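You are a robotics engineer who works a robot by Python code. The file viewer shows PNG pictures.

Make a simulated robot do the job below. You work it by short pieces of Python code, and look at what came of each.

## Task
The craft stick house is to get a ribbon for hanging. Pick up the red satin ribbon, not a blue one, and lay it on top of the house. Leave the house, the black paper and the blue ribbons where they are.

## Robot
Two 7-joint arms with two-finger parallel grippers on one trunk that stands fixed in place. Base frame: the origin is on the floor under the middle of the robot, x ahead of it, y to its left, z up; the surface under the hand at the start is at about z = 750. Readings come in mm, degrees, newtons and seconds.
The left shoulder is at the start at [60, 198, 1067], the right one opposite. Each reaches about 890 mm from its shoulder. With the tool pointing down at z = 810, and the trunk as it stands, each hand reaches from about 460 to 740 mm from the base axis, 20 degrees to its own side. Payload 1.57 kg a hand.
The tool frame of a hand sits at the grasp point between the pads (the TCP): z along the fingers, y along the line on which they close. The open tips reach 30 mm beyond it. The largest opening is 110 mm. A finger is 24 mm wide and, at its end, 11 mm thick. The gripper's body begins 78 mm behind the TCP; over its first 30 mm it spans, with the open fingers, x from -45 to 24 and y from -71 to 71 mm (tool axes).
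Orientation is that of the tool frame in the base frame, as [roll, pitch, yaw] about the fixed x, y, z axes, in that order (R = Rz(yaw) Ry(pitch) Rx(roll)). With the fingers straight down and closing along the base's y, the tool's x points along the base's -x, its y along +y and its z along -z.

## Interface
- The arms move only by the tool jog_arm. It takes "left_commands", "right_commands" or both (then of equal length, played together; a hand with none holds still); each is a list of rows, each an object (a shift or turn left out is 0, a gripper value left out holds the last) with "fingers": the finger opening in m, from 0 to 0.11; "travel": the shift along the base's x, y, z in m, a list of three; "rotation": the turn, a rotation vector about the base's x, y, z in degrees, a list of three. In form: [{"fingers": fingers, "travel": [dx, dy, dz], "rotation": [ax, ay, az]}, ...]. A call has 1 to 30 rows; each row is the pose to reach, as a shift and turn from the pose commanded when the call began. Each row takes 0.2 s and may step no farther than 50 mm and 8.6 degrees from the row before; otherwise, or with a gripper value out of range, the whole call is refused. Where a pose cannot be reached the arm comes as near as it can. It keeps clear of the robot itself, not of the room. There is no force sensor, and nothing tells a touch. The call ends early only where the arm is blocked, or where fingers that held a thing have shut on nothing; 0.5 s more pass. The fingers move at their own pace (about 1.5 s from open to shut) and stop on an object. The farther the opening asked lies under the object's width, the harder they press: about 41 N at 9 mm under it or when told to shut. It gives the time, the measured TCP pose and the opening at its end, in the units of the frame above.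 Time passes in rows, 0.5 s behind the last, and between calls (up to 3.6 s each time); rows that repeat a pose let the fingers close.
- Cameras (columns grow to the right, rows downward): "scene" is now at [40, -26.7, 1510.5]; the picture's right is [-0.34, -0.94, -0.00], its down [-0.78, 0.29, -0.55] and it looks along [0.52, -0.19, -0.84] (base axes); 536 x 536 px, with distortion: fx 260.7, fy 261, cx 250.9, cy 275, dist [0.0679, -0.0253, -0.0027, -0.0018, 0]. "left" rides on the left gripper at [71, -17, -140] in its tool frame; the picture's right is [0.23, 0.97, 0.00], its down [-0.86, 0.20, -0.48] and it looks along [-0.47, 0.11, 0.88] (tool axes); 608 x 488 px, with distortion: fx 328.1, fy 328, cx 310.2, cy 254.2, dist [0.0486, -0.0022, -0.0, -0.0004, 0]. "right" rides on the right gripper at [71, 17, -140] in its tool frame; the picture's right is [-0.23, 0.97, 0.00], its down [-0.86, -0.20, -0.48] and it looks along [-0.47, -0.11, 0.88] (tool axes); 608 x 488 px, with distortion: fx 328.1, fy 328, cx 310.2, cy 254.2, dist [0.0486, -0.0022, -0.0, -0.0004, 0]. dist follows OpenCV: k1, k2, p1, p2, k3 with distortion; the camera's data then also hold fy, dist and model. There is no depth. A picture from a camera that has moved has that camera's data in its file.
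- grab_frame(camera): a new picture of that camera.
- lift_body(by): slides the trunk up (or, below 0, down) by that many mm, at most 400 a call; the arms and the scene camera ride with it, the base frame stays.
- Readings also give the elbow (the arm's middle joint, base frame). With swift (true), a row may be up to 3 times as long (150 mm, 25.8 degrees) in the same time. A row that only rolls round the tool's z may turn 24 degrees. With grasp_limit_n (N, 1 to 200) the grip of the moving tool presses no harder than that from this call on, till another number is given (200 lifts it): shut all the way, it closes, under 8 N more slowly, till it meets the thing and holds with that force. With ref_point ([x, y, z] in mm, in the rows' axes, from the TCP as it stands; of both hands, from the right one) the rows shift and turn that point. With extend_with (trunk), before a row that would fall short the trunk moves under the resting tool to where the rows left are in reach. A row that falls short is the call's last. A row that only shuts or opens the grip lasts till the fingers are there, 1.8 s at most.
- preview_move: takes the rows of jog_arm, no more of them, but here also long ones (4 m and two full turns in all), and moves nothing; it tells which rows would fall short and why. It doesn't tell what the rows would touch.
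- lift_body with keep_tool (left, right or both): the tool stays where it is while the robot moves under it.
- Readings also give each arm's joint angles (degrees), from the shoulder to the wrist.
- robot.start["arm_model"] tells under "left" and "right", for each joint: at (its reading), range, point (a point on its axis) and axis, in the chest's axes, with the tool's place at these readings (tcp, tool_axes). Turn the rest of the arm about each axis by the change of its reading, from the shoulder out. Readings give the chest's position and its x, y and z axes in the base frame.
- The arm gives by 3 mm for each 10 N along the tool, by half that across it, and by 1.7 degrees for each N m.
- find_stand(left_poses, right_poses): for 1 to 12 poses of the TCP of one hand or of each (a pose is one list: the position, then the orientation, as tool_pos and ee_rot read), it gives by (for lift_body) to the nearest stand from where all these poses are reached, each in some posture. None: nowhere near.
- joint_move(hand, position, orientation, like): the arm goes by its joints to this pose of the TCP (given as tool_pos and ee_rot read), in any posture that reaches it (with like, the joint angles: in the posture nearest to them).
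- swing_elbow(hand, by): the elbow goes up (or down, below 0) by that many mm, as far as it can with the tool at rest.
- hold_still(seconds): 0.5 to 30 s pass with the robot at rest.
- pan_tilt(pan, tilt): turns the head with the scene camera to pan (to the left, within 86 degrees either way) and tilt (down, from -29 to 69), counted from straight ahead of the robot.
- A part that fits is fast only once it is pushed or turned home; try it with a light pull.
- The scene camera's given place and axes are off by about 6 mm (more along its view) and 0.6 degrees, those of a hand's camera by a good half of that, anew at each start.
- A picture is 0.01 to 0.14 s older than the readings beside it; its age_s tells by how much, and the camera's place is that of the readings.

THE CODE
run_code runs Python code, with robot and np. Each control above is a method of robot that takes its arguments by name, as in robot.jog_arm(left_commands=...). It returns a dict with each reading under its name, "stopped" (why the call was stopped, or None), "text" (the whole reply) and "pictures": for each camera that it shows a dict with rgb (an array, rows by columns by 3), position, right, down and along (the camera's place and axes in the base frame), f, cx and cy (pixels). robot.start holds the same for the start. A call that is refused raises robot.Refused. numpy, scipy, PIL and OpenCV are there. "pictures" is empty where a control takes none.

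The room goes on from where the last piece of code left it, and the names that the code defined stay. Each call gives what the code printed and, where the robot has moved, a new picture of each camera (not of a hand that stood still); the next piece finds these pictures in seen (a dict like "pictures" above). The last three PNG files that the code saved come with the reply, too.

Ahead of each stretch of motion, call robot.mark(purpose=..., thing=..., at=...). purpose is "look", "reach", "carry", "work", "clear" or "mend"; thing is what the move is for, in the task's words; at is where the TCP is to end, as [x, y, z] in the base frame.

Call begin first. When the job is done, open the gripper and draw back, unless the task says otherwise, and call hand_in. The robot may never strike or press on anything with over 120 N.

Request:
begin()

```text
The code runs in /workdir/runs/start0.
clock: 0.0
left_tool_pos: [384.5, -64.5, 1026.7]
left_ee_rot: [-179.9, 0.0, 179.9]
left_opening: 109.7
left_joint angles: [-61.9, 25.7, -21.8, 101.2, -6.2, 68.1, 44.0]
left_elbow: [150.3, 158.8, 1361.2]
right_tool_pos: [258.3, -382.8, 989.8]
right_ee_rot: [179.8, 0.0, -180.0]
right_opening: 110.0
right_joint angles: [32.1, -25.3, 1.5, 134.3, -18.8, 61.8, -23.2]
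right_elbow: [-21.8, -249.3, 1360.4]
trunk travel left (down, up): [-515.0, 75.0]
chest position: [1.0, -1.0, 1066.3]
chest axes: [[1.0, 0.0002, -0.0006], [-0.0002, 1.0, 0.0009], [0.0006, -0.0009, 1.0]]
head pan, tilt: [-20.1, 56.6]
at 0 s; pictures: scene, right, left
```

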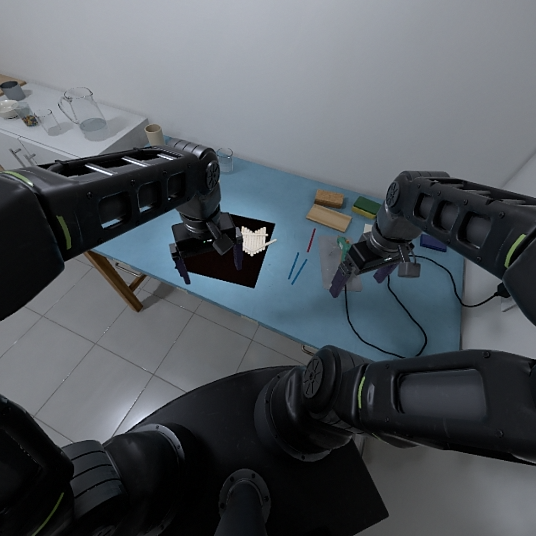

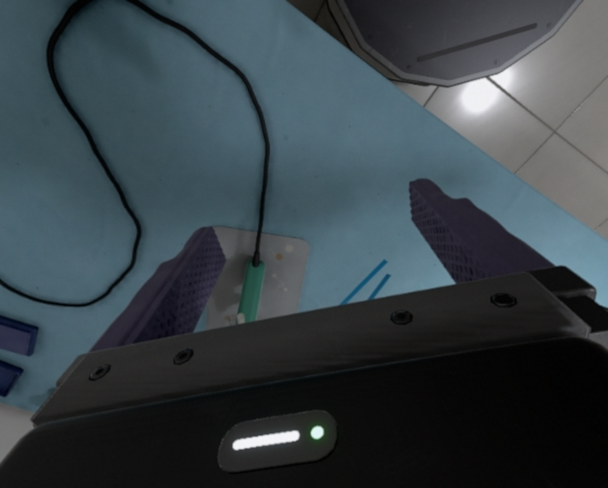

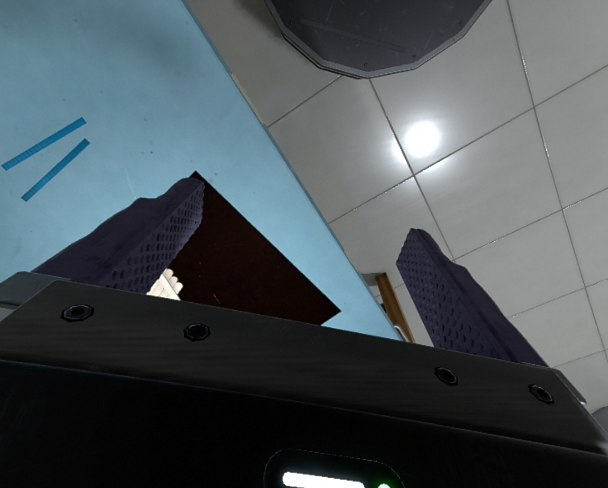

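```python
import numpy as np, cv2
from PIL import Image
s=robot.start
print(s.keys())
for k,v in s['pictures'].items():
    print(k,{a:b for a,b in v.items() if a!='rgb'})
print(s['arm_model'])
im=s['pictures']['scene']['rgb']
c=im[190:310,200:360]
Image.fromarray(cv2.resize(c,None,fx=7,fy=7,interpolation=cv2.INTER_CUBIC)).save('a.png')
```

```text
dict_keys(['stopped', 'text', 'clock', 'left_tool_pos', 'left_ee_rot', 'left_opening', 'left_joint angles', 'left_elbow', 'right_tool_pos', 'right_ee_rot', 'right_opening', 'right_joint angles', 'right_elbow', 'trunk travel left (down, up)', 'chest position', 'chest axes', 'head pan, tilt', 'pictures', 'arm_model'])
scene {'position': array([  40. ,  -26.7, 1510.5]), 'right': array([-3.442e-01, -9.389e-01, -6.000e-04]), 'down': array([-0.7842,  0.2879, -0.5497]), 'along': array([ 0.5163, -0.1887, -0.8354]), 'f': 260.7, 'cx': 250.9, 'cy': 275.0, 'fy': 261.0, 'dist': array([ 0.0679, -0.0253, -0.0027, -0.0018,  0.    ]), 'model': 'radial', 'age_s': 0.057}
right {'position': array([ 188.2, -367.3, 1128.9]), 'right': array([2.282e-01, 9.736e-01, 6.000e-04]), 'down': array([ 0.8553, -0.2007,  0.4777]), 'along': array([ 0.4652, -0.1084, -0.8786]), 'f': 328.1, 'cx': 310.2, 'cy': 254.2, 'fy': 328.0, 'dist': array([ 0.0486, -0.0022, -0.    , -0.0004,  0.    ]), 'model': 'radial', 'age_s': 0.042}
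left {'position': array([ 314.2,  -81.8, 1166.5]), 'right': array([-2.254e-01,  9.742e-01,  2.000e-04]), 'down': array([0.8552, 0.1978, 0.4792]), 'along': array([ 0.4667,  0.1083, -0.8777]), 'f': 328.1, 'cx': 310.2, 'cy': 254.2, 'fy': 328.0, 'dist': array([ 0.0486, -0.0022, -0.    , -0.0004,  0.    ]), 'model': 'radial', 'age_s': 0.051}
{'left': {'at': [-61.94, 25.73, -21.81, 101.2, -6.16, 68.13, 44.0], 'range': [[-129.0, 129.0], [-84.0, 118.0], [-147.0, 147.0], [2.0, 147.0], [-164.0, 164.0], [-81.0, 81.0], [-172.0, 172.0]], 'point': [[59.4, 144.3, -150.4], [59.3, 199.4, 0.1], [78.1, 194.8, 90.4], [148.0, 159.9, 294.6], [231.9, 84.3, 288.2], [384.1, -62.6, 203.7], [384.2, -62.7, 133.7]], 'axis': [[-0.0006, 0.3438, 0.9391], [0.8825, 0.4418, -0.1612], [-0.2036, 0.05, -0.9778], [0.6619, 0.743, -0.0998], [-0.6682, 0.645, 0.3708], [0.6945, 0.7195, -0.0002], [-0.0012, 0.0014, 1.0]], 'slides': [False, False, False, False, False, False, False], 'tcp': [384.4, -63.0, -39.3], 'tool_axes': [[-1.0, -0.0002, -0.0012], [-0.0002, 1.0, -0.0014], [0.0012, -0.0014, -1.0]]}, 'right': {'at': [32.12, -25.31, 1.46, 134.3, -18.82, 61.79, -23.16], 'range': [[-129.0, 129.0], [-84.0, 118.0], [-147.0, 147.0], [2.0, 147.0], [-164.0, 164.0], [-81.0, 81.0], [-172.0, 172.0]], 'point': [[59.4, -142.6, -150.2], [59.3, -197.4, 0.5], [25.8, -206.3, 86.1], [-24.3, -247.7, 294.8], [72.9, -301.9, 274.3], [257.5, -380.8, 166.8], [257.6, -380.9, 96.8]], 'axis': [[0.0006, 0.342, -0.9397], [0.5316, 0.7958, 0.29], [-0.3627, -0.0956, 0.927], [0.5119, 0.8108, 0.2839], [0.8107, -0.3465, -0.472], [0.3928, 0.9196, -0.0005], [0.0005, -0.0008, -1.0]], 'slides': [False, False, False, False, False, False, False], 'tcp': [257.7, -381.0, -76.2], 'tool_axes': [[-1.0, -0.0005, -0.0005], [-0.0005, 1.0, -0.0008], [0.0005, -0.0008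, -1.0]]}}
at 0 s; pictures: a.png
```

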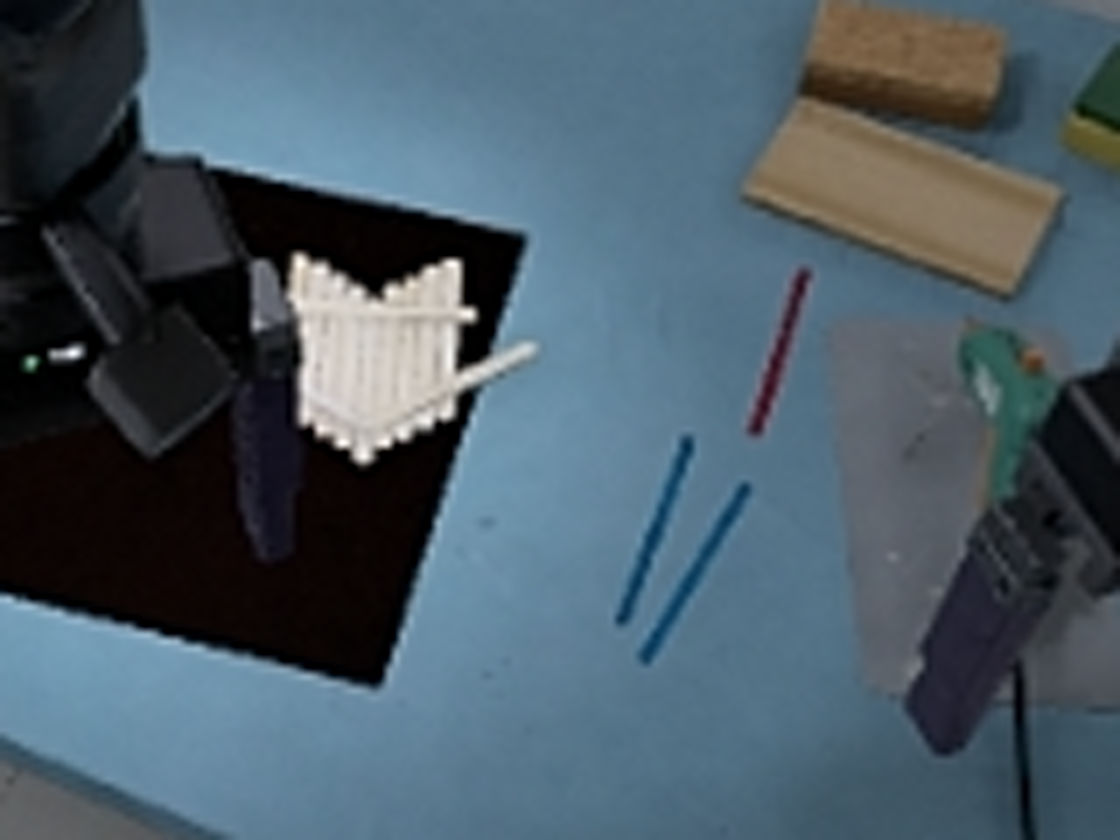

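```python
from scipy.spatial.transform import Rotation as Rot
def K(p): return np.array([[p['f'],0,p['cx']],[0,p['fy'],p['cy']],[0,0,1.]])
def ray(p,uv):
    n=cv2.undistortPoints(np.array([[uv]],float),K(p),np.array(p['dist'],float))[0,0]
    d=np.array(p['right'])*n[0]+np.array(p['down'])*n[1]+np.array(p['along'])
    return np.array(p['position'],float),d/np.linalg.norm(d)
def hit(p,uv,z=750):
    o,d=ray(p,uv); return o+d*(z-o[2])/d[2]
def proj(p,X):
    X=np.atleast_2d(X).astype(float)-p['position']
    M=np.array([p['right'],p['down'],p['along']])
    q,_=cv2.projectPoints(X@M.T,np.zeros(3),np.zeros(3),K(p),np.array(p['dist'],float))
    return q[:,0]
def tri(obs):
    A=np.zeros((3,3));b=np.zeros(3);rs=[ray(p,uv) for p,uv in obs]
    for o,d in rs:
        M=np.eye(3)-np.outer(d,d);A+=M;b+=M@o
    X=np.linalg.solve(A,b)
    return X,[round(float(np.linalg.norm(np.cross(X-o,d))),1) for o,d in rs]
def crop(p,x0,y0,x1,y1,f,name):
    Image.fromarray(cv2.resize(p['rgb'][y0:y1,x0:x1],None,fx=f,fy=f,interpolation=cv2.INTER_CUBIC)).save(name)
np.set_printoptions(precision=1,suppress=True)
S=s['pictures']['scene'];L=s['pictures']['left'];R=s['pictures']['right']
def sc(u,v): return (200+(u+.5)/7-.5,190+(v+.5)/7-.5)
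pts=dict(red_far=(805,268),red_near=(756,435),b1far=(689,437),b1near=(621,625),b2far=(747,484),b2near=(644,662),apex=(363,464),notch=(381,298),hl=(297,253),hr=(458,258),roofr=(537,348),paper_near=(381,688),paper_far=(528,235),center=(378,360))
for k,v in pts.items(): print(k,hit(S,sc(*v)))
crop(L,0,90,220,320,5,'l.png')
crop(R,290,220,430,330,7,'r.png')
for k,v in dict(b2near=(84,120),b2far=(3,167),b1near=(88,141),b1far=(23,199),paper=(195,171),paper2=(341,312)).items(): print('L',k,hit(L,v))
for k,v in dict(b2near=(386,261),b1near=(389,275)).items(): print('R',k,hit(R,v))
print(tri([(S,sc(644,662)),(L,(84,120)),(R,(386,261))]))
print(tri([(S,sc(621,625)),(L,(88,141)),(R,(389,275))]))
print(tri([(L,(84,120)),(R,(386,261))]))
print(tri([(L,(88,141)),(R,(389,275))]))
```

```text
red_far [ 631.6 -510.   750. ]
red_near [ 534.3 -430.5  750. ]
b1far [ 545.3 -396.9  750. ]
b1near [ 450.5 -314.3  750. ]
b2far [ 506.9 -411.6  750. ]
b2near [ 427.2 -315.8  750. ]
apex [ 588.1 -229.2  750. ]
notch [ 693.5 -278.7  750. ]
hl [ 741.8 -245.9  750. ]
hr [ 706.7 -330.2  750. ]
roofr [ 629.9 -346.   750. ]
paper_near [ 457.6 -190.4  750. ]
paper_far [ 709.4 -374.3  750. ]
center [ 651.9 -261.4  750. ]
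L b2near [ 422.4 -324.6  750. ]
L b2far [ 502.  -422.3  750. ]
L b1near [ 445.6 -322.6  750. ]
L b1far [ 540.  -407.4  750. ]
L paper [ 452.  -198.8  750. ]
L paper2 [627.1  41.2 750. ]
R b2near [ 421.8 -318.5  750. ]
R b1near [ 444.6 -317.2  750. ]
(array([ 421.6, -317.9,  755.1]), [4.9, 3.3, 2.8])
(array([ 444.9, -316.5,  754.2]), [5.1, 3.4, 2.8])
(array([ 419.4, -319.8,  756.4]), [1.5, 1.5])
(array([ 442.5, -318.4,  755.5]), [1.5, 1.5])
at 0 s; pictures: l.png, r.png
```

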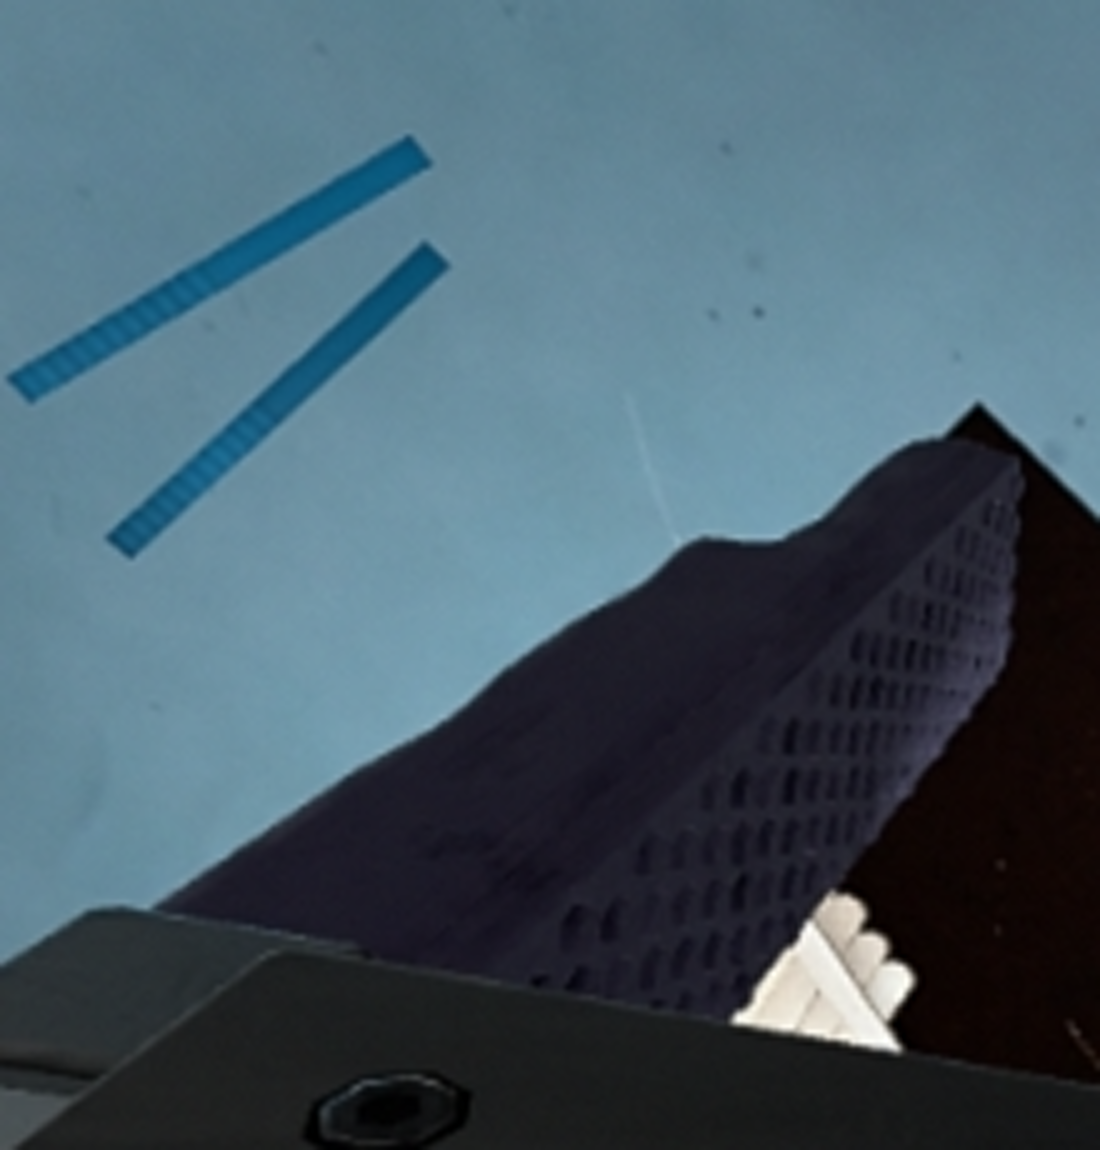

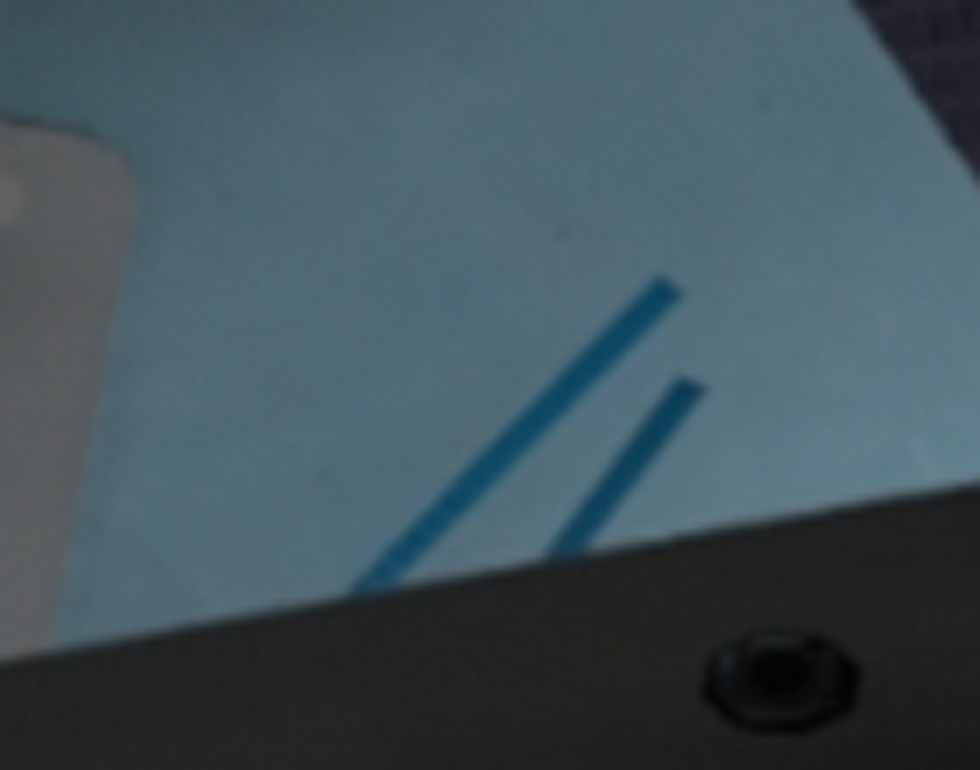

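```python
for k,v in dict(gun_tip=(975,330),gun_body=(1010,420),mat1=(833,325),mat2=(868,690),wood1=(743,195),wood2=(1012,296)).items(): print(k,hit(S,sc(*v),753))
print('R gun',hit(R,(256,262),760),hit(R,(308,242),753))
cmd=dict(p=np.array(s['right_tool_pos'],float),R=Rot.from_euler('xyz',s['right_ee_rot'],degrees=True),f=110.)
def ori(head,): return Rot.from_euler('xyz',[180,0,180+head],degrees=True)
def rows_to(p,Rt=None,f=None,n=10):
    Rt=cmd['R'] if Rt is None else Rt
    d=(np.array(p,float)-cmd['p'])/1000; rv=(Rt*cmd['R'].inv()).as_rotvec(degrees=True)
    out=[]
    for i in range(1,n+1):
        t=i/n; a=t*t*(3-2*t)
        r=dict(travel=(d*a).tolist(),rotation=(rv*a).tolist())
        if f is not None: r['fingers']=f/1000
        out.append(r)
    return out
def go(p,Rt=None,f=None,n=10,**kw):
    r=robot.jog_arm(right_commands=rows_to(p,Rt,f,n),**kw)
    cmd['p']=np.array(p,float)
    if Rt is not None: cmd['R']=Rt
    if f is not None: cmd['f']=f
    print(r['text']); return r
print(robot.preview_move(right_commands=rows_to([578,-472,850],ori(-39.5),36,13))['text'])
def one(p,h): return rows_to(p,ori(h),None,1)[0]
print(robot.preview_move(right_commands=[one([578,-472,850],-39.5),one([578,-472,780],-39.5),one([578,-472,880],-39.5),one([645,-262,880],-28),one([645,-262,788],-28)])['text'])
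```

```text
gun_tip [ 556.  -572.8  753. ]
gun_body [ 494.9 -557.8  753. ]
mat1 [ 586.2 -502.8  753. ]
mat2 [ 374.5 -408.4  753. ]
wood1 [ 692.5 -501.2  753. ]
wood2 [ 570.5 -604.3  753. ]
R gun [ 378.7 -483.7  760. ] [ 369.3 -412.4  753. ]
every row is in reach
every row is in reach
at 0 s; pictures: scene
```

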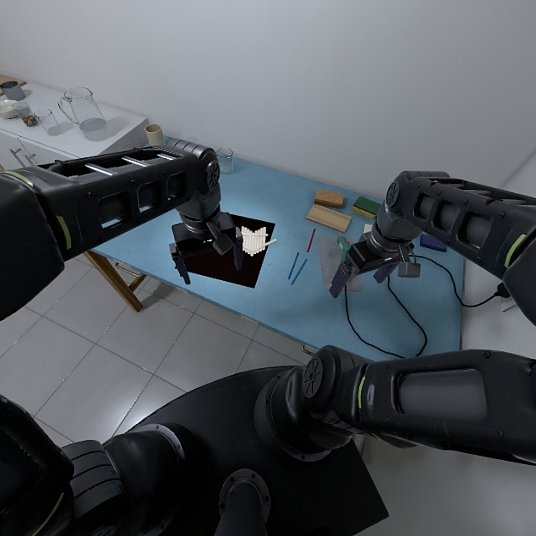

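```python
robot.mark(purpose="reach",thing="red satin ribbon",at=[578,-472,783])
r1=go([578,-472,860],ori(-39.5),36,13)
```

```text
clock: 3.8
left_tool_pos: [384.9, -64.4, 1026.3]
left_ee_rot: [180.0, -0.1, 179.9]
left_opening: 109.7
left_joint angles: [-62.0, 25.6, -21.8, 101.4, -6.2, 68.1, 44.1]
left_elbow: [149.8, 158.5, 1361.4]
right_tool_pos: [577.0, -469.4, 860.1]
right_ee_rot: [-180.0, 0.0, 140.5]
right_opening: 36.3
right_joint angles: [26.4, 43.7, 2.4, 64.4, -22.0, 64.8, 22.8]
right_elbow: [273.5, -364.7, 1221.0]
right joints allow a turn about the tool's z of: [180.0, -210.0]
trunk travel left (down, up): [-515.0, 75.0]
chest position: [2.8, -0.9, 1066.0]
chest axes: [[1.0, 0.0, -0.0017], [0.0, 1.0, 0.0013], [0.0017, -0.0013, 1.0]]
head pan, tilt: [-20.1, 56.6]
at 4 s; pictures: scene, right
```

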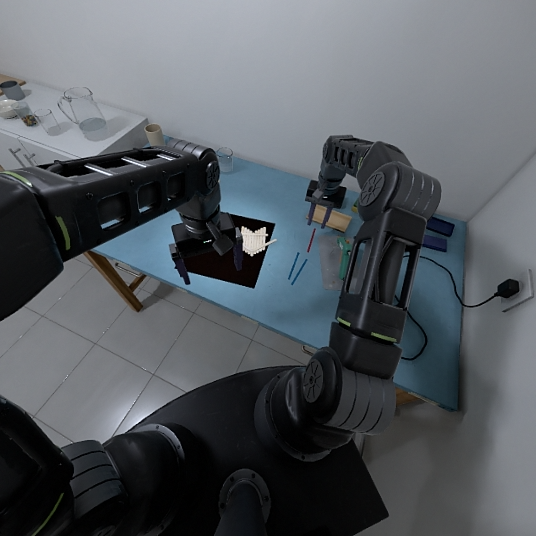

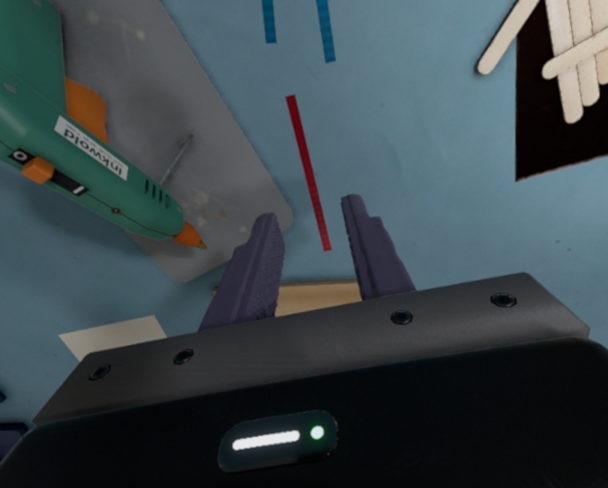

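```python
R1=seen['right'];S1=seen['scene']
print({a:b for a,b in R1.items() if a!='rgb'})
crop(R1,220,20,400,270,5,'r.png')
def ends(p,mask):
    ys,xs=np.nonzero(mask);P=np.c_[xs,ys].astype(float);c=P.mean(0)
    u=np.linalg.svd(P-c,full_matrices=False)[2][0];t=(P-c)@u
    return c+u*(t.min()-.3),c+u*(t.max()+.3)
def redmask(p):
    a=p['rgb'].astype(int);m=((a[...,0]-a[...,1]>35)&(a[...,2]>a[...,1]-3)).astype(np.uint8)
    n,l,st,_=cv2.connectedComponentsWithStats(m);i=1+np.argmax(st[1:,4]);return l==i
e=ends(R1,redmask(R1));print(e)
for z in (748,750,753,756): print(z,[hit(R1,q,z) for q in e],hit(R1,(271,43),z),hit(R1,(330.5,62),z),hit(R1,(516,181),z))
print(tri([(L,(3.5,167.5)),(R1,(271,43))]))
print(tri([(L,(23.5,199)),(R1,(330.5,62))]))
print(tri([(S,sc(747,484)),(R1,(271,43))]))
print(tri([(S,sc(528,235)),(R1,(516,181))]))
def toolpts(r,pts):
    Rm=Rot.from_euler('xyz',r['right_ee_rot'],degrees=True);return Rm.apply(pts)+np.array(r['right_tool_pos'])
w=r1['right_opening']/2
print(proj(R1,toolpts(r1,[[x,y,30] for y in (-w,w) for x in (-8,0,8)])))
print(proj(R,toolpts(s,[[x,y,30] for y in (-55,55) for x in (-8,0,8)])))
crop(R1,230,180,400,290,7,'r2.png')
```

```text
{'position': array([ 532.9, -413.2, 1000.1]), 'right': array([ 0.8,  0.6, -0. ]), 'down': array([ 0.5, -0.7,  0.5]), 'along': array([ 0.3, -0.4, -0.9]), 'f': 328.1, 'cx': 310.2, 'cy': 254.2, 'fy': 328.0, 'dist': array([ 0., -0., -0., -0.,  0.]), 'model': 'radial', 'age_s': 0.026}
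(array([289.7,  95.5]), array([327.5, 250.2]))
748 [array([ 529.7, -432.4,  748. ]), array([ 625.8, -510. ,  748. ])] [ 503.1 -415.6  748. ] [ 539.7 -400.3  748. ] [ 702.7 -375.6  748. ]
750 [array([ 529.8, -432.2,  750. ]), array([ 625.1, -509.3,  750. ])] [ 503.3 -415.6  750. ] [ 539.6 -400.4  750. ] [ 701.3 -375.9  750. ]
753 [array([ 529.8, -432. ,  753. ]), array([ 624. , -508.1,  753. ])] [ 503.7 -415.5  753. ] [ 539.5 -400.6  753. ] [ 699.3 -376.4  753. ]
756 [array([ 529.8, -431.8,  756. ]), array([ 622.9, -507. ,  756. ])] [ 504.  -415.5  756. ] [ 539.4 -400.7  756. ] [ 697.3 -376.8  756. ]
(array([ 502.1, -416.8,  754.5]), [2.1, 2.1])
(array([ 538.1, -401.5,  755.7]), [1.6, 1.6])
(array([ 505. , -413.4,  751. ]), [2.7, 2.7])
(array([ 705.7, -374.6,  749.3]), [3.4, 3.4])
[[284.2 240. ]
 [280.5 227.6]
 [276.6 214.7]
 [346.4 227. ]
 [343.9 214. ]
 [341.2 200.5]]
[[223.4 254.3]
 [218.4 242.4]
 [213.3 230. ]
 [413.  214.3]
 [411.9 200.7]
 [410.6 186.4]]
at 4 s; pictures: r.png, r2.png
```

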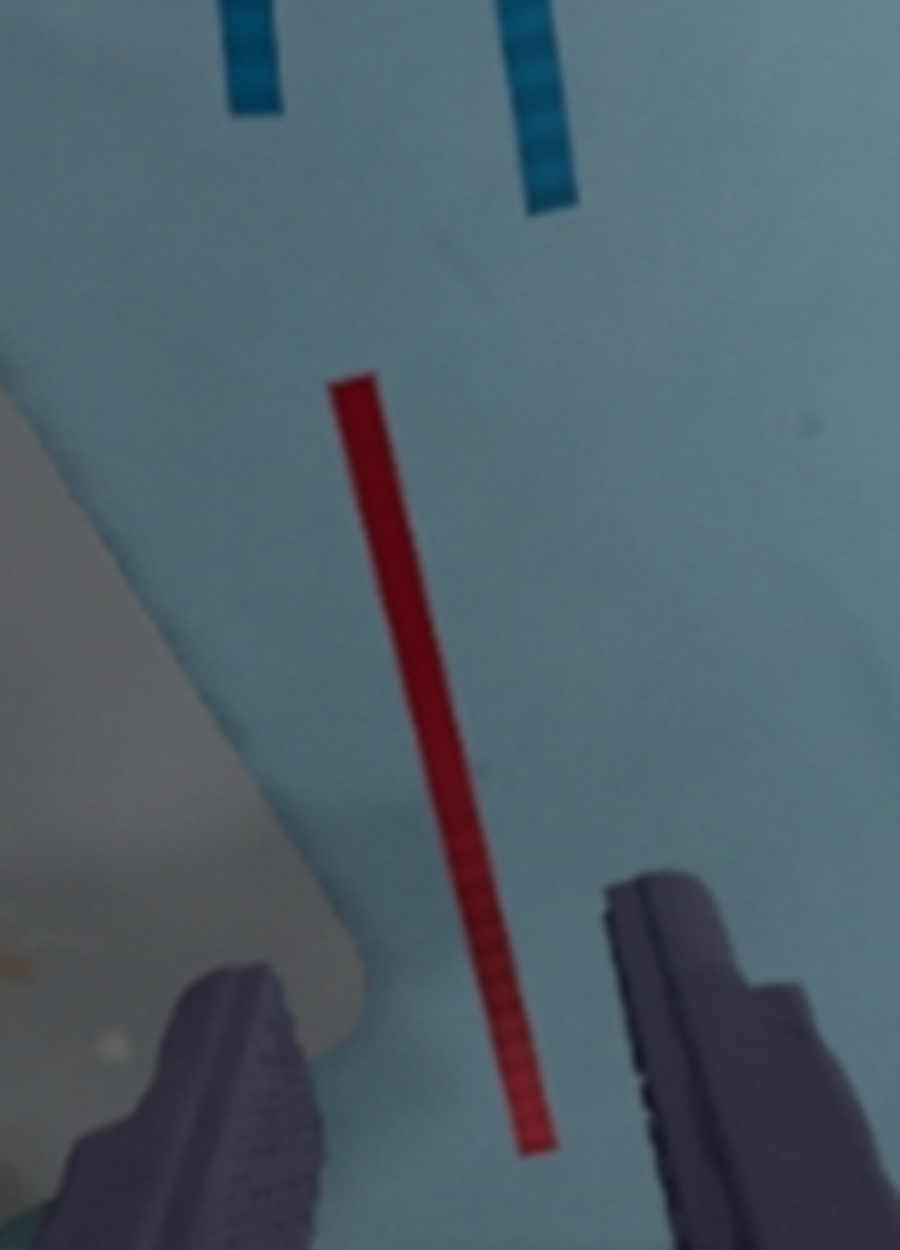

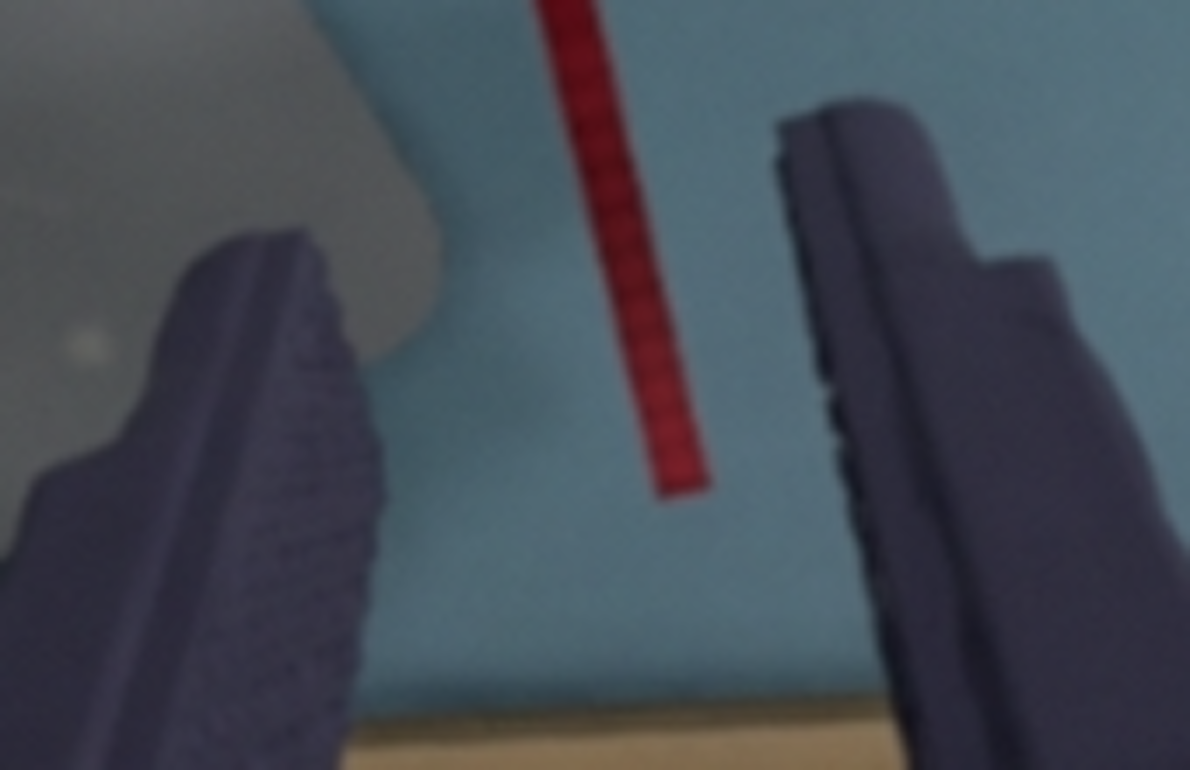

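```python
r2=go([578.3,-473,793],ori(-39),22,6)
```

```text
clock: 5.5
left_tool_pos: [384.9, -64.4, 1026.3]
left_ee_rot: [180.0, -0.1, 179.9]
left_opening: 109.7
left_joint angles: [-62.0, 25.6, -21.8, 101.4, -6.2, 68.1, 44.1]
left_elbow: [149.8, 158.5, 1361.4]
right_tool_pos: [577.6, -472.3, 792.9]
right_ee_rot: [180.0, -0.2, 140.9]
right_opening: 22.2
right_joint angles: [28.0, 50.5, 1.4, 63.3, -22.2, 58.9, 22.2]
right_elbow: [289.6, -368.4, 1183.2]
right joints allow a turn about the tool's z of: [180.0, -210.0]
trunk travel left (down, up): [-515.0, 75.0]
chest position: [2.8, -0.9, 1066.0]
chest axes: [[1.0, 0.0, -0.0018], [0.0, 1.0, 0.0013], [0.0018, -0.0013, 1.0]]
head pan, tilt: [-20.1, 56.6]
at 6 s; pictures: scene, right
```

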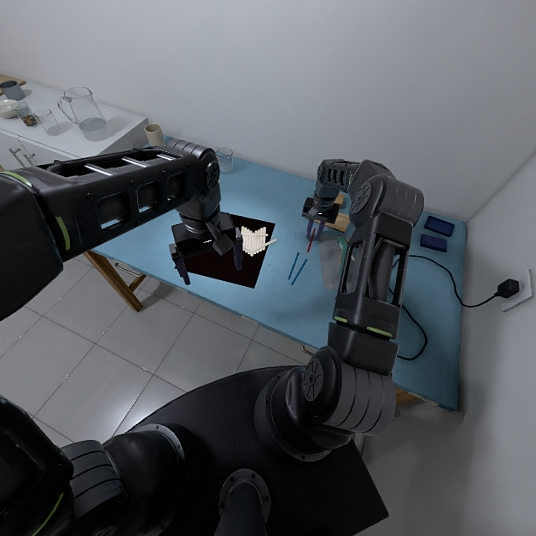

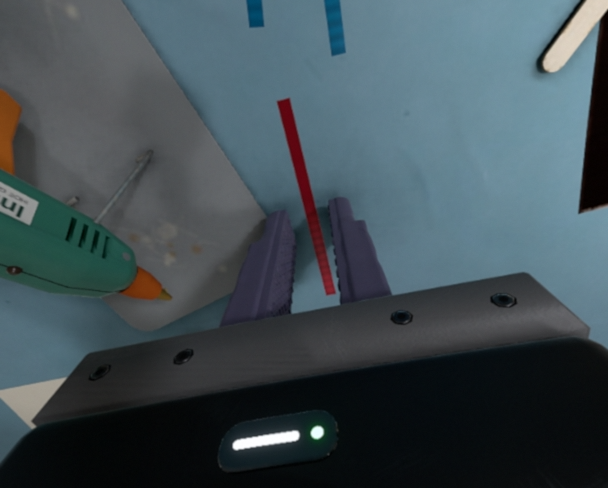

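```python
R2=seen['right']
e2=ends(R2,redmask(R2));print(e2)
for a,b in zip(e,e2): print(tri([(R1,a),(R2,b)]))
print(tri([(R1,(271,43)),(R2,(256.5,26.5))]))
print(tri([(R1,(330.5,62)),(R2,(338.5,54))]))
def corner(p,uv):
    g=cv2.cvtColor(p['rgb'],cv2.COLOR_RGB2GRAY)
    return cv2.cornerSubPix(g,np.array([[uv]],np.float32),(5,5),(-1,-1),(3,50,.01))[0,0].astype(float)
c1=corner(R1,(516,181));c2=corner(R2,(579,213));print(c1,c2,tri([(R1,c1),(R2,c2)]))
# plane sweep
def ortho(p,z,x0,x1,y0,y1,res=.5):
    X,Y=np.meshgrid(np.arange(x1,x0,-res),np.arange(y1,y0,-res),indexing='ij')
    P=np.stack([X,Y,np.full_like(X,z)],-1).reshape(-1,3)-p['position']
    Q=P@np.array([p['right'],p['down'],p['along']]).T
    x=Q[:,0]/Q[:,2];y=Q[:,1]/Q[:,2];r=x*x+y*y;k1,k2,p1,p2,k3=p['dist'];d=1+k1*r+k2*r*r
    u=(x*d+2*p1*x*y+p2*(r+2*x*x))*p['f']+p['cx'];v=(y*d+p1*(r+2*y*y)+2*p2*x*y)*p['fy']+p['cy']
    return cv2.remap(p['rgb'],u.reshape(X.shape).astype(np.float32),v.reshape(X.shape).astype(np.float32),cv2.INTER_CUBIC)
for z in (748,750,752,754):
    a,b=[hit(R2,q,z) for q in e2];print(z,a,b,(a+b)/2,np.linalg.norm(a-b),np.linalg.norm(hit(R1,e[0],z)-hit(R1,e[1],z)))
w=r2['right_opening']/2
print(proj(R2,toolpts(r2,[[x,y,30] for y in (-w,w) for x in (-8,0,8)])))
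crop(R2,230,160,400,310,7,'r2.png')
crop(R1,150,130,310,290,6,'r1.png')
crop(R2,110,130,270,340,6,'r3.png')
```

```text
(array([282.7,  99.3]), array([330.8, 294.1]))
(array([ 529.7, -434.6,  720.5]), [0.3, 0.3])
(array([ 622.5, -505.9,  757.9]), [0.4, 0.4])
(array([ 501.5, -415.6,  734.2]), [0.1, 0.1])
(array([ 539.8, -401. ,  759.8]), [0.4, 0.4])
[515.1 181.3] [577.9 213.5] (array([ 695.5, -377.9,  758.3]), [0.2, 0.2])
748 [ 530.6 -432.3  748. ] [ 627.7 -510.8  748. ] [ 579.1 -471.5  748. ] 124.78257593030355 123.5645217594658
750 [ 530.7 -432.1  750. ] [ 626.7 -509.7  750. ] [ 578.7 -470.9  750. ] 123.44728886844898 122.58423995256798
752 [ 530.7 -431.9  752. ] [ 625.7 -508.7  752. ] [ 578.2 -470.3  752. ] 122.11200180659445 121.60395814567023
754 [ 530.8 -431.7  754. ] [ 624.7 -507.7  754. ] [ 577.7 -469.7  754. ] 120.77671474473996 120.62367633877246
[[291.9 236.8]
 [288.3 224.4]
 [284.6 211.5]
 [329.4 228.9]
 [326.6 216.2]
 [323.7 202.9]]
at 6 s; pictures: r2.png, r1.png, r3.png
```

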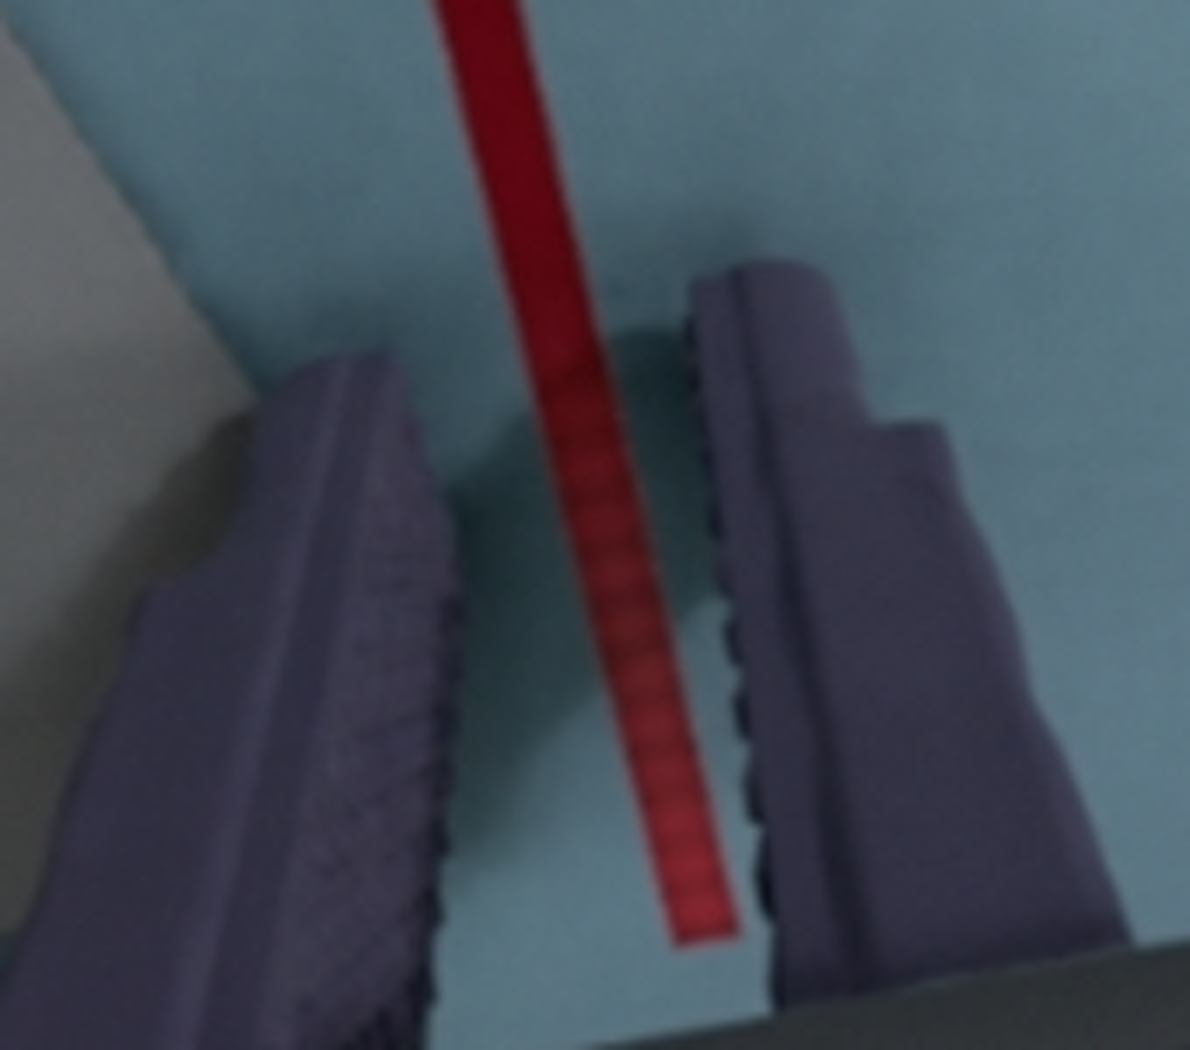

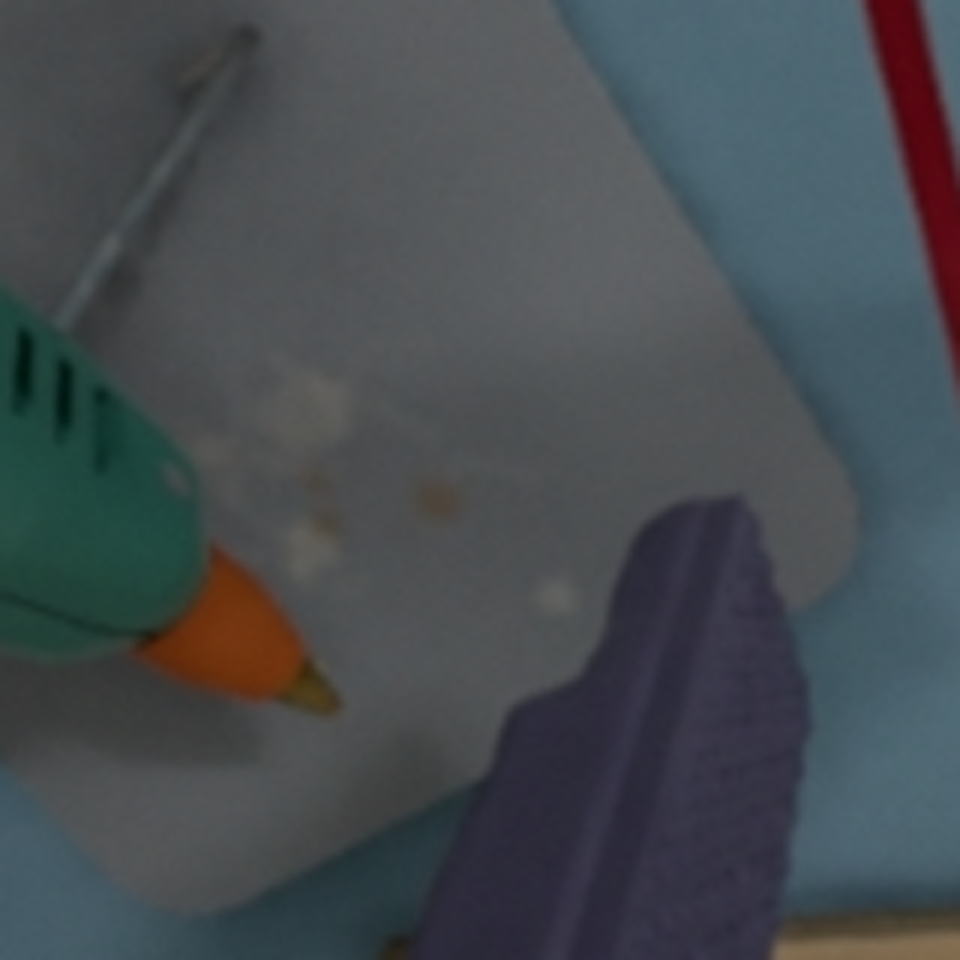

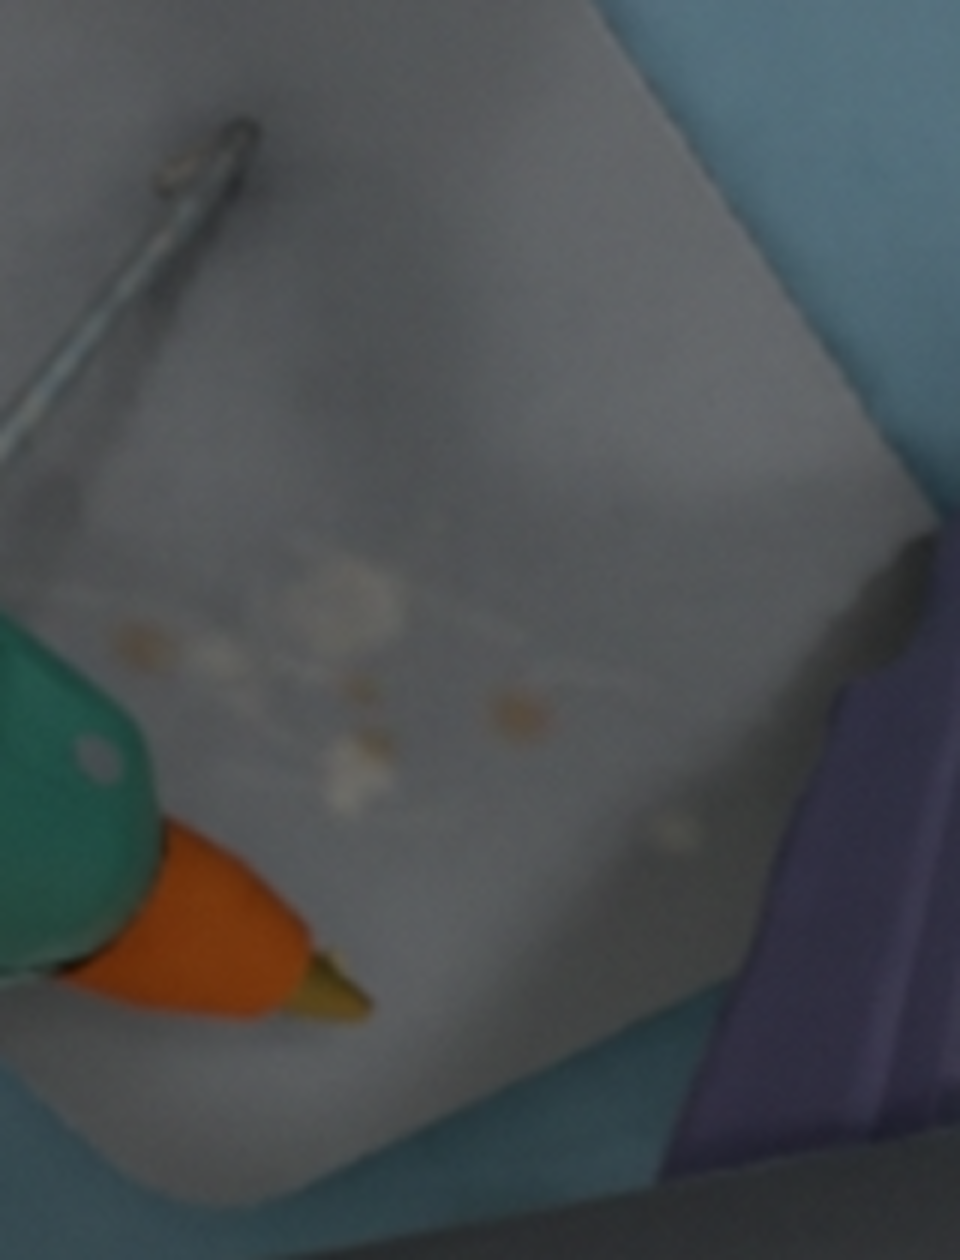

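```python
def tcp_from_cam(p):
    Mt=np.array([R['right'],R['down'],R['along']]).T
    R0=Rot.from_euler('xyz',s['right_ee_rot'],degrees=True).as_matrix()
    A=R0.T@Mt; t=R0.T@(R['position']-np.array(s['right_tool_pos']))
    Rm=np.array([p['right'],p['down'],p['along']]).T@np.linalg.inv(A)
    return p['position']-Rm@t, Rot.from_matrix(Rm).as_euler('xyz',degrees=True)
print(tcp_from_cam(R1),tcp_from_cam(R2))
r3=go([578.3,-472.5,780.5],None,None,4)
print(tcp_from_cam(robot.grab_frame(camera='right')['pictures']['right']))
```

```text
(array([ 577.2, -469.8,  861.1]), array([179.9,   0. , 140.6])) (array([ 579.5, -470.9,  795.6]), array([179.8,  -0.1, 141.1]))
clock: 6.6
left_tool_pos: [384.6, -64.1, 1026.5]
left_ee_rot: [180.0, 0.0, 179.9]
left_opening: 109.7
left_joint angles: [-62.0, 25.6, -21.8, 101.4, -6.2, 68.1, 44.1]
left_elbow: [149.8, 158.5, 1361.4]
right_tool_pos: [578.6, -472.1, 782.1]
right_ee_rot: [-179.9, -0.2, 140.9]
right_opening: 22.2
right_joint angles: [28.2, 51.8, 1.2, 62.8, -22.2, 58.0, 22.2]
right_elbow: [293.8, -372.2, 1175.6]
right joints allow a turn about the tool's z of: [180.0, -210.0]
trunk travel left (down, up): [-515.0, 75.0]
chest position: [2.4, -0.6, 1066.1]
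chest axes: [[1.0, 0.0, -0.0014], [0.0, 1.0, 0.001], [0.0014, -0.001, 1.0]]
head pan, tilt: [-20.1, 56.6]
(array([ 578.9, -470.5,  783.7]), array([179.9,  -0.2, 141.1]))
at 7 s; pictures: scene, right
```

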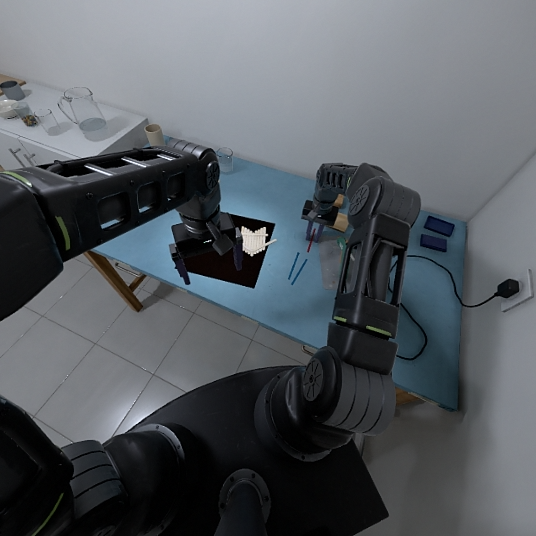

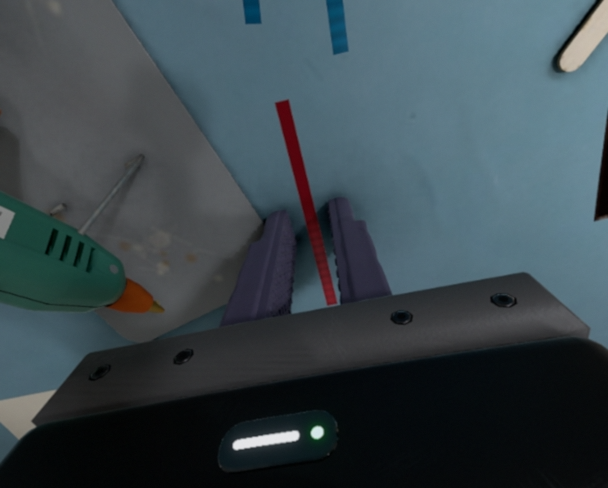

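```python
R3=seen['right']
crop(R3,230,160,400,310,7,'r2.png')
o=ortho(R1,752,530,640,-540,-420,.125).copy()
for y0,y1 in ((-22,-11),(11,22)):
    P=toolpts(r3,[[-8,y0,30],[8,y0,30],[8,y1,30],[-8,y1,30]])
    cv2.polylines(o,[np.c_[(-420-P[:,1])*8,(640-P[:,0])*8].astype(np.int32)],True,(255,255,0),1)
Image.fromarray(o).save('o.png')
```

```text
at 7 s; pictures: r2.png, o.png
```

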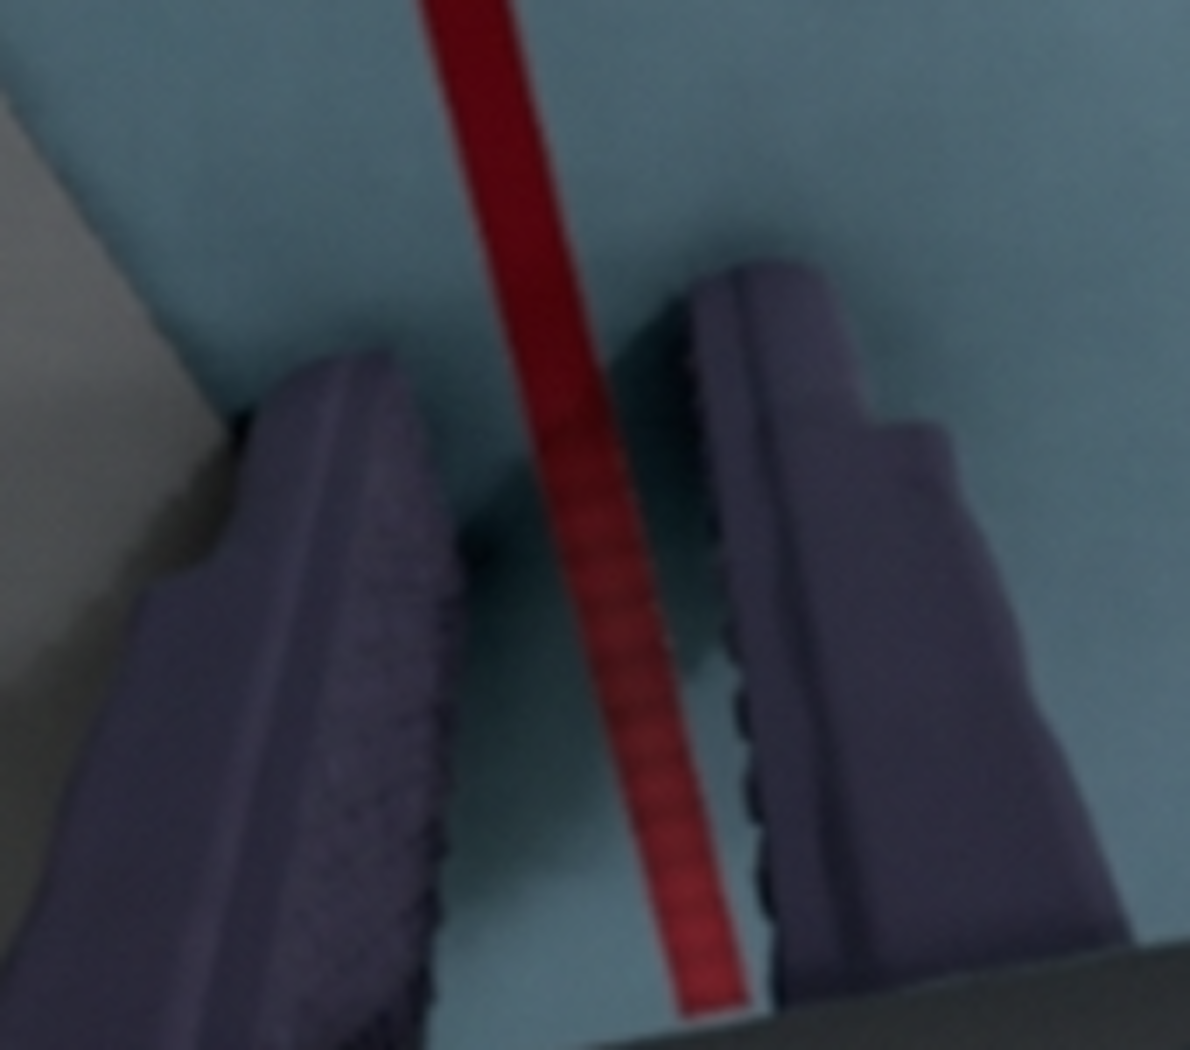

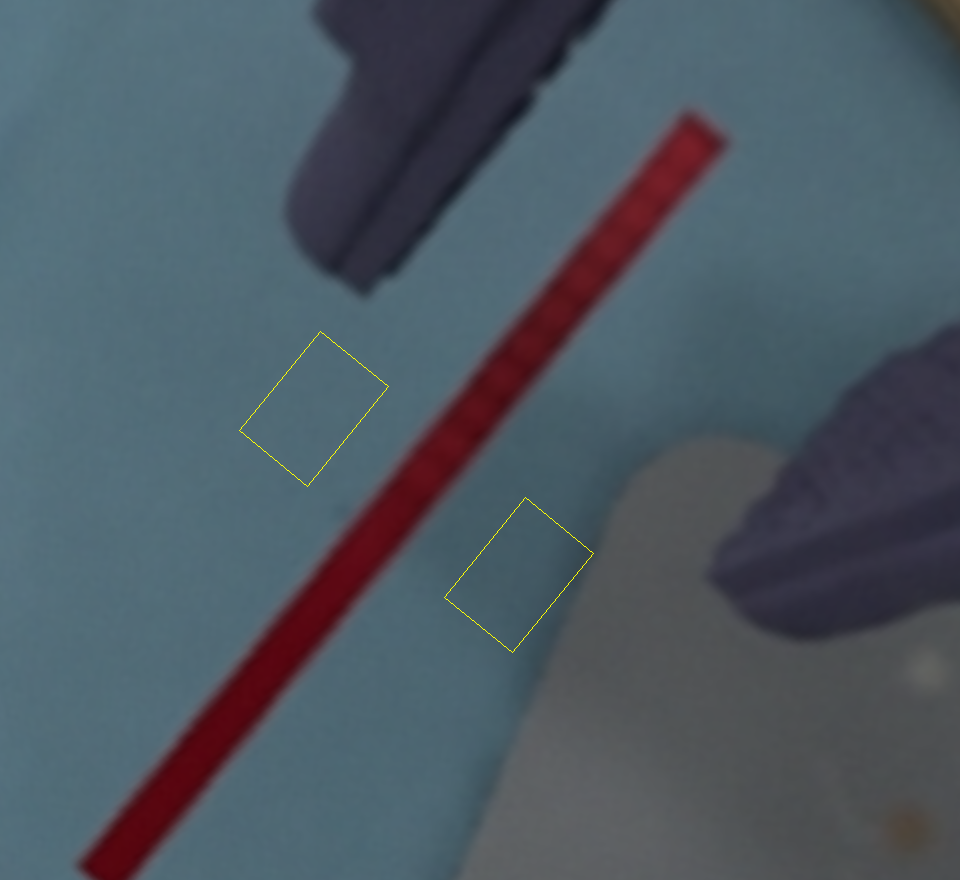

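```python
r4=robot.jog_arm(right_commands=[dict(fingers=0.0)],grasp_limit_n=18);cmd['f']=0
print(r4['text'])
R4=robot.grab_frame(camera='right')['pictures']['right']
crop(R4,230,160,400,310,7,'r2.png')
```

```text
clock: 7.9
left_tool_pos: [384.9, -64.3, 1026.4]
left_ee_rot: [180.0, -0.1, 179.9]
left_opening: 109.7
left_joint angles: [-62.0, 25.6, -21.8, 101.4, -6.2, 68.1, 44.1]
left_elbow: [149.8, 158.5, 1361.4]
right_tool_pos: [578.3, -471.9, 780.7]
right_ee_rot: [-179.9, 0.0, 141.0]
right_opening: 1.6
right_joint angles: [28.1, 51.5, 1.0, 63.7, -22.4, 57.0, 22.6]
right_elbow: [291.7, -368.8, 1178.7]
right joints allow a turn about the tool's z of: [180.0, -210.0]
trunk travel left (down, up): [-515.0, 75.0]
chest position: [2.8, -0.8, 1066.0]
chest axes: [[1.0, 0.0001, -0.0017], [-0.0001, 1.0, 0.0012], [0.0017, -0.0012, 1.0]]
head pan, tilt: [-20.1, 56.6]
at 8 s; pictures: scene, right, r2.png
```

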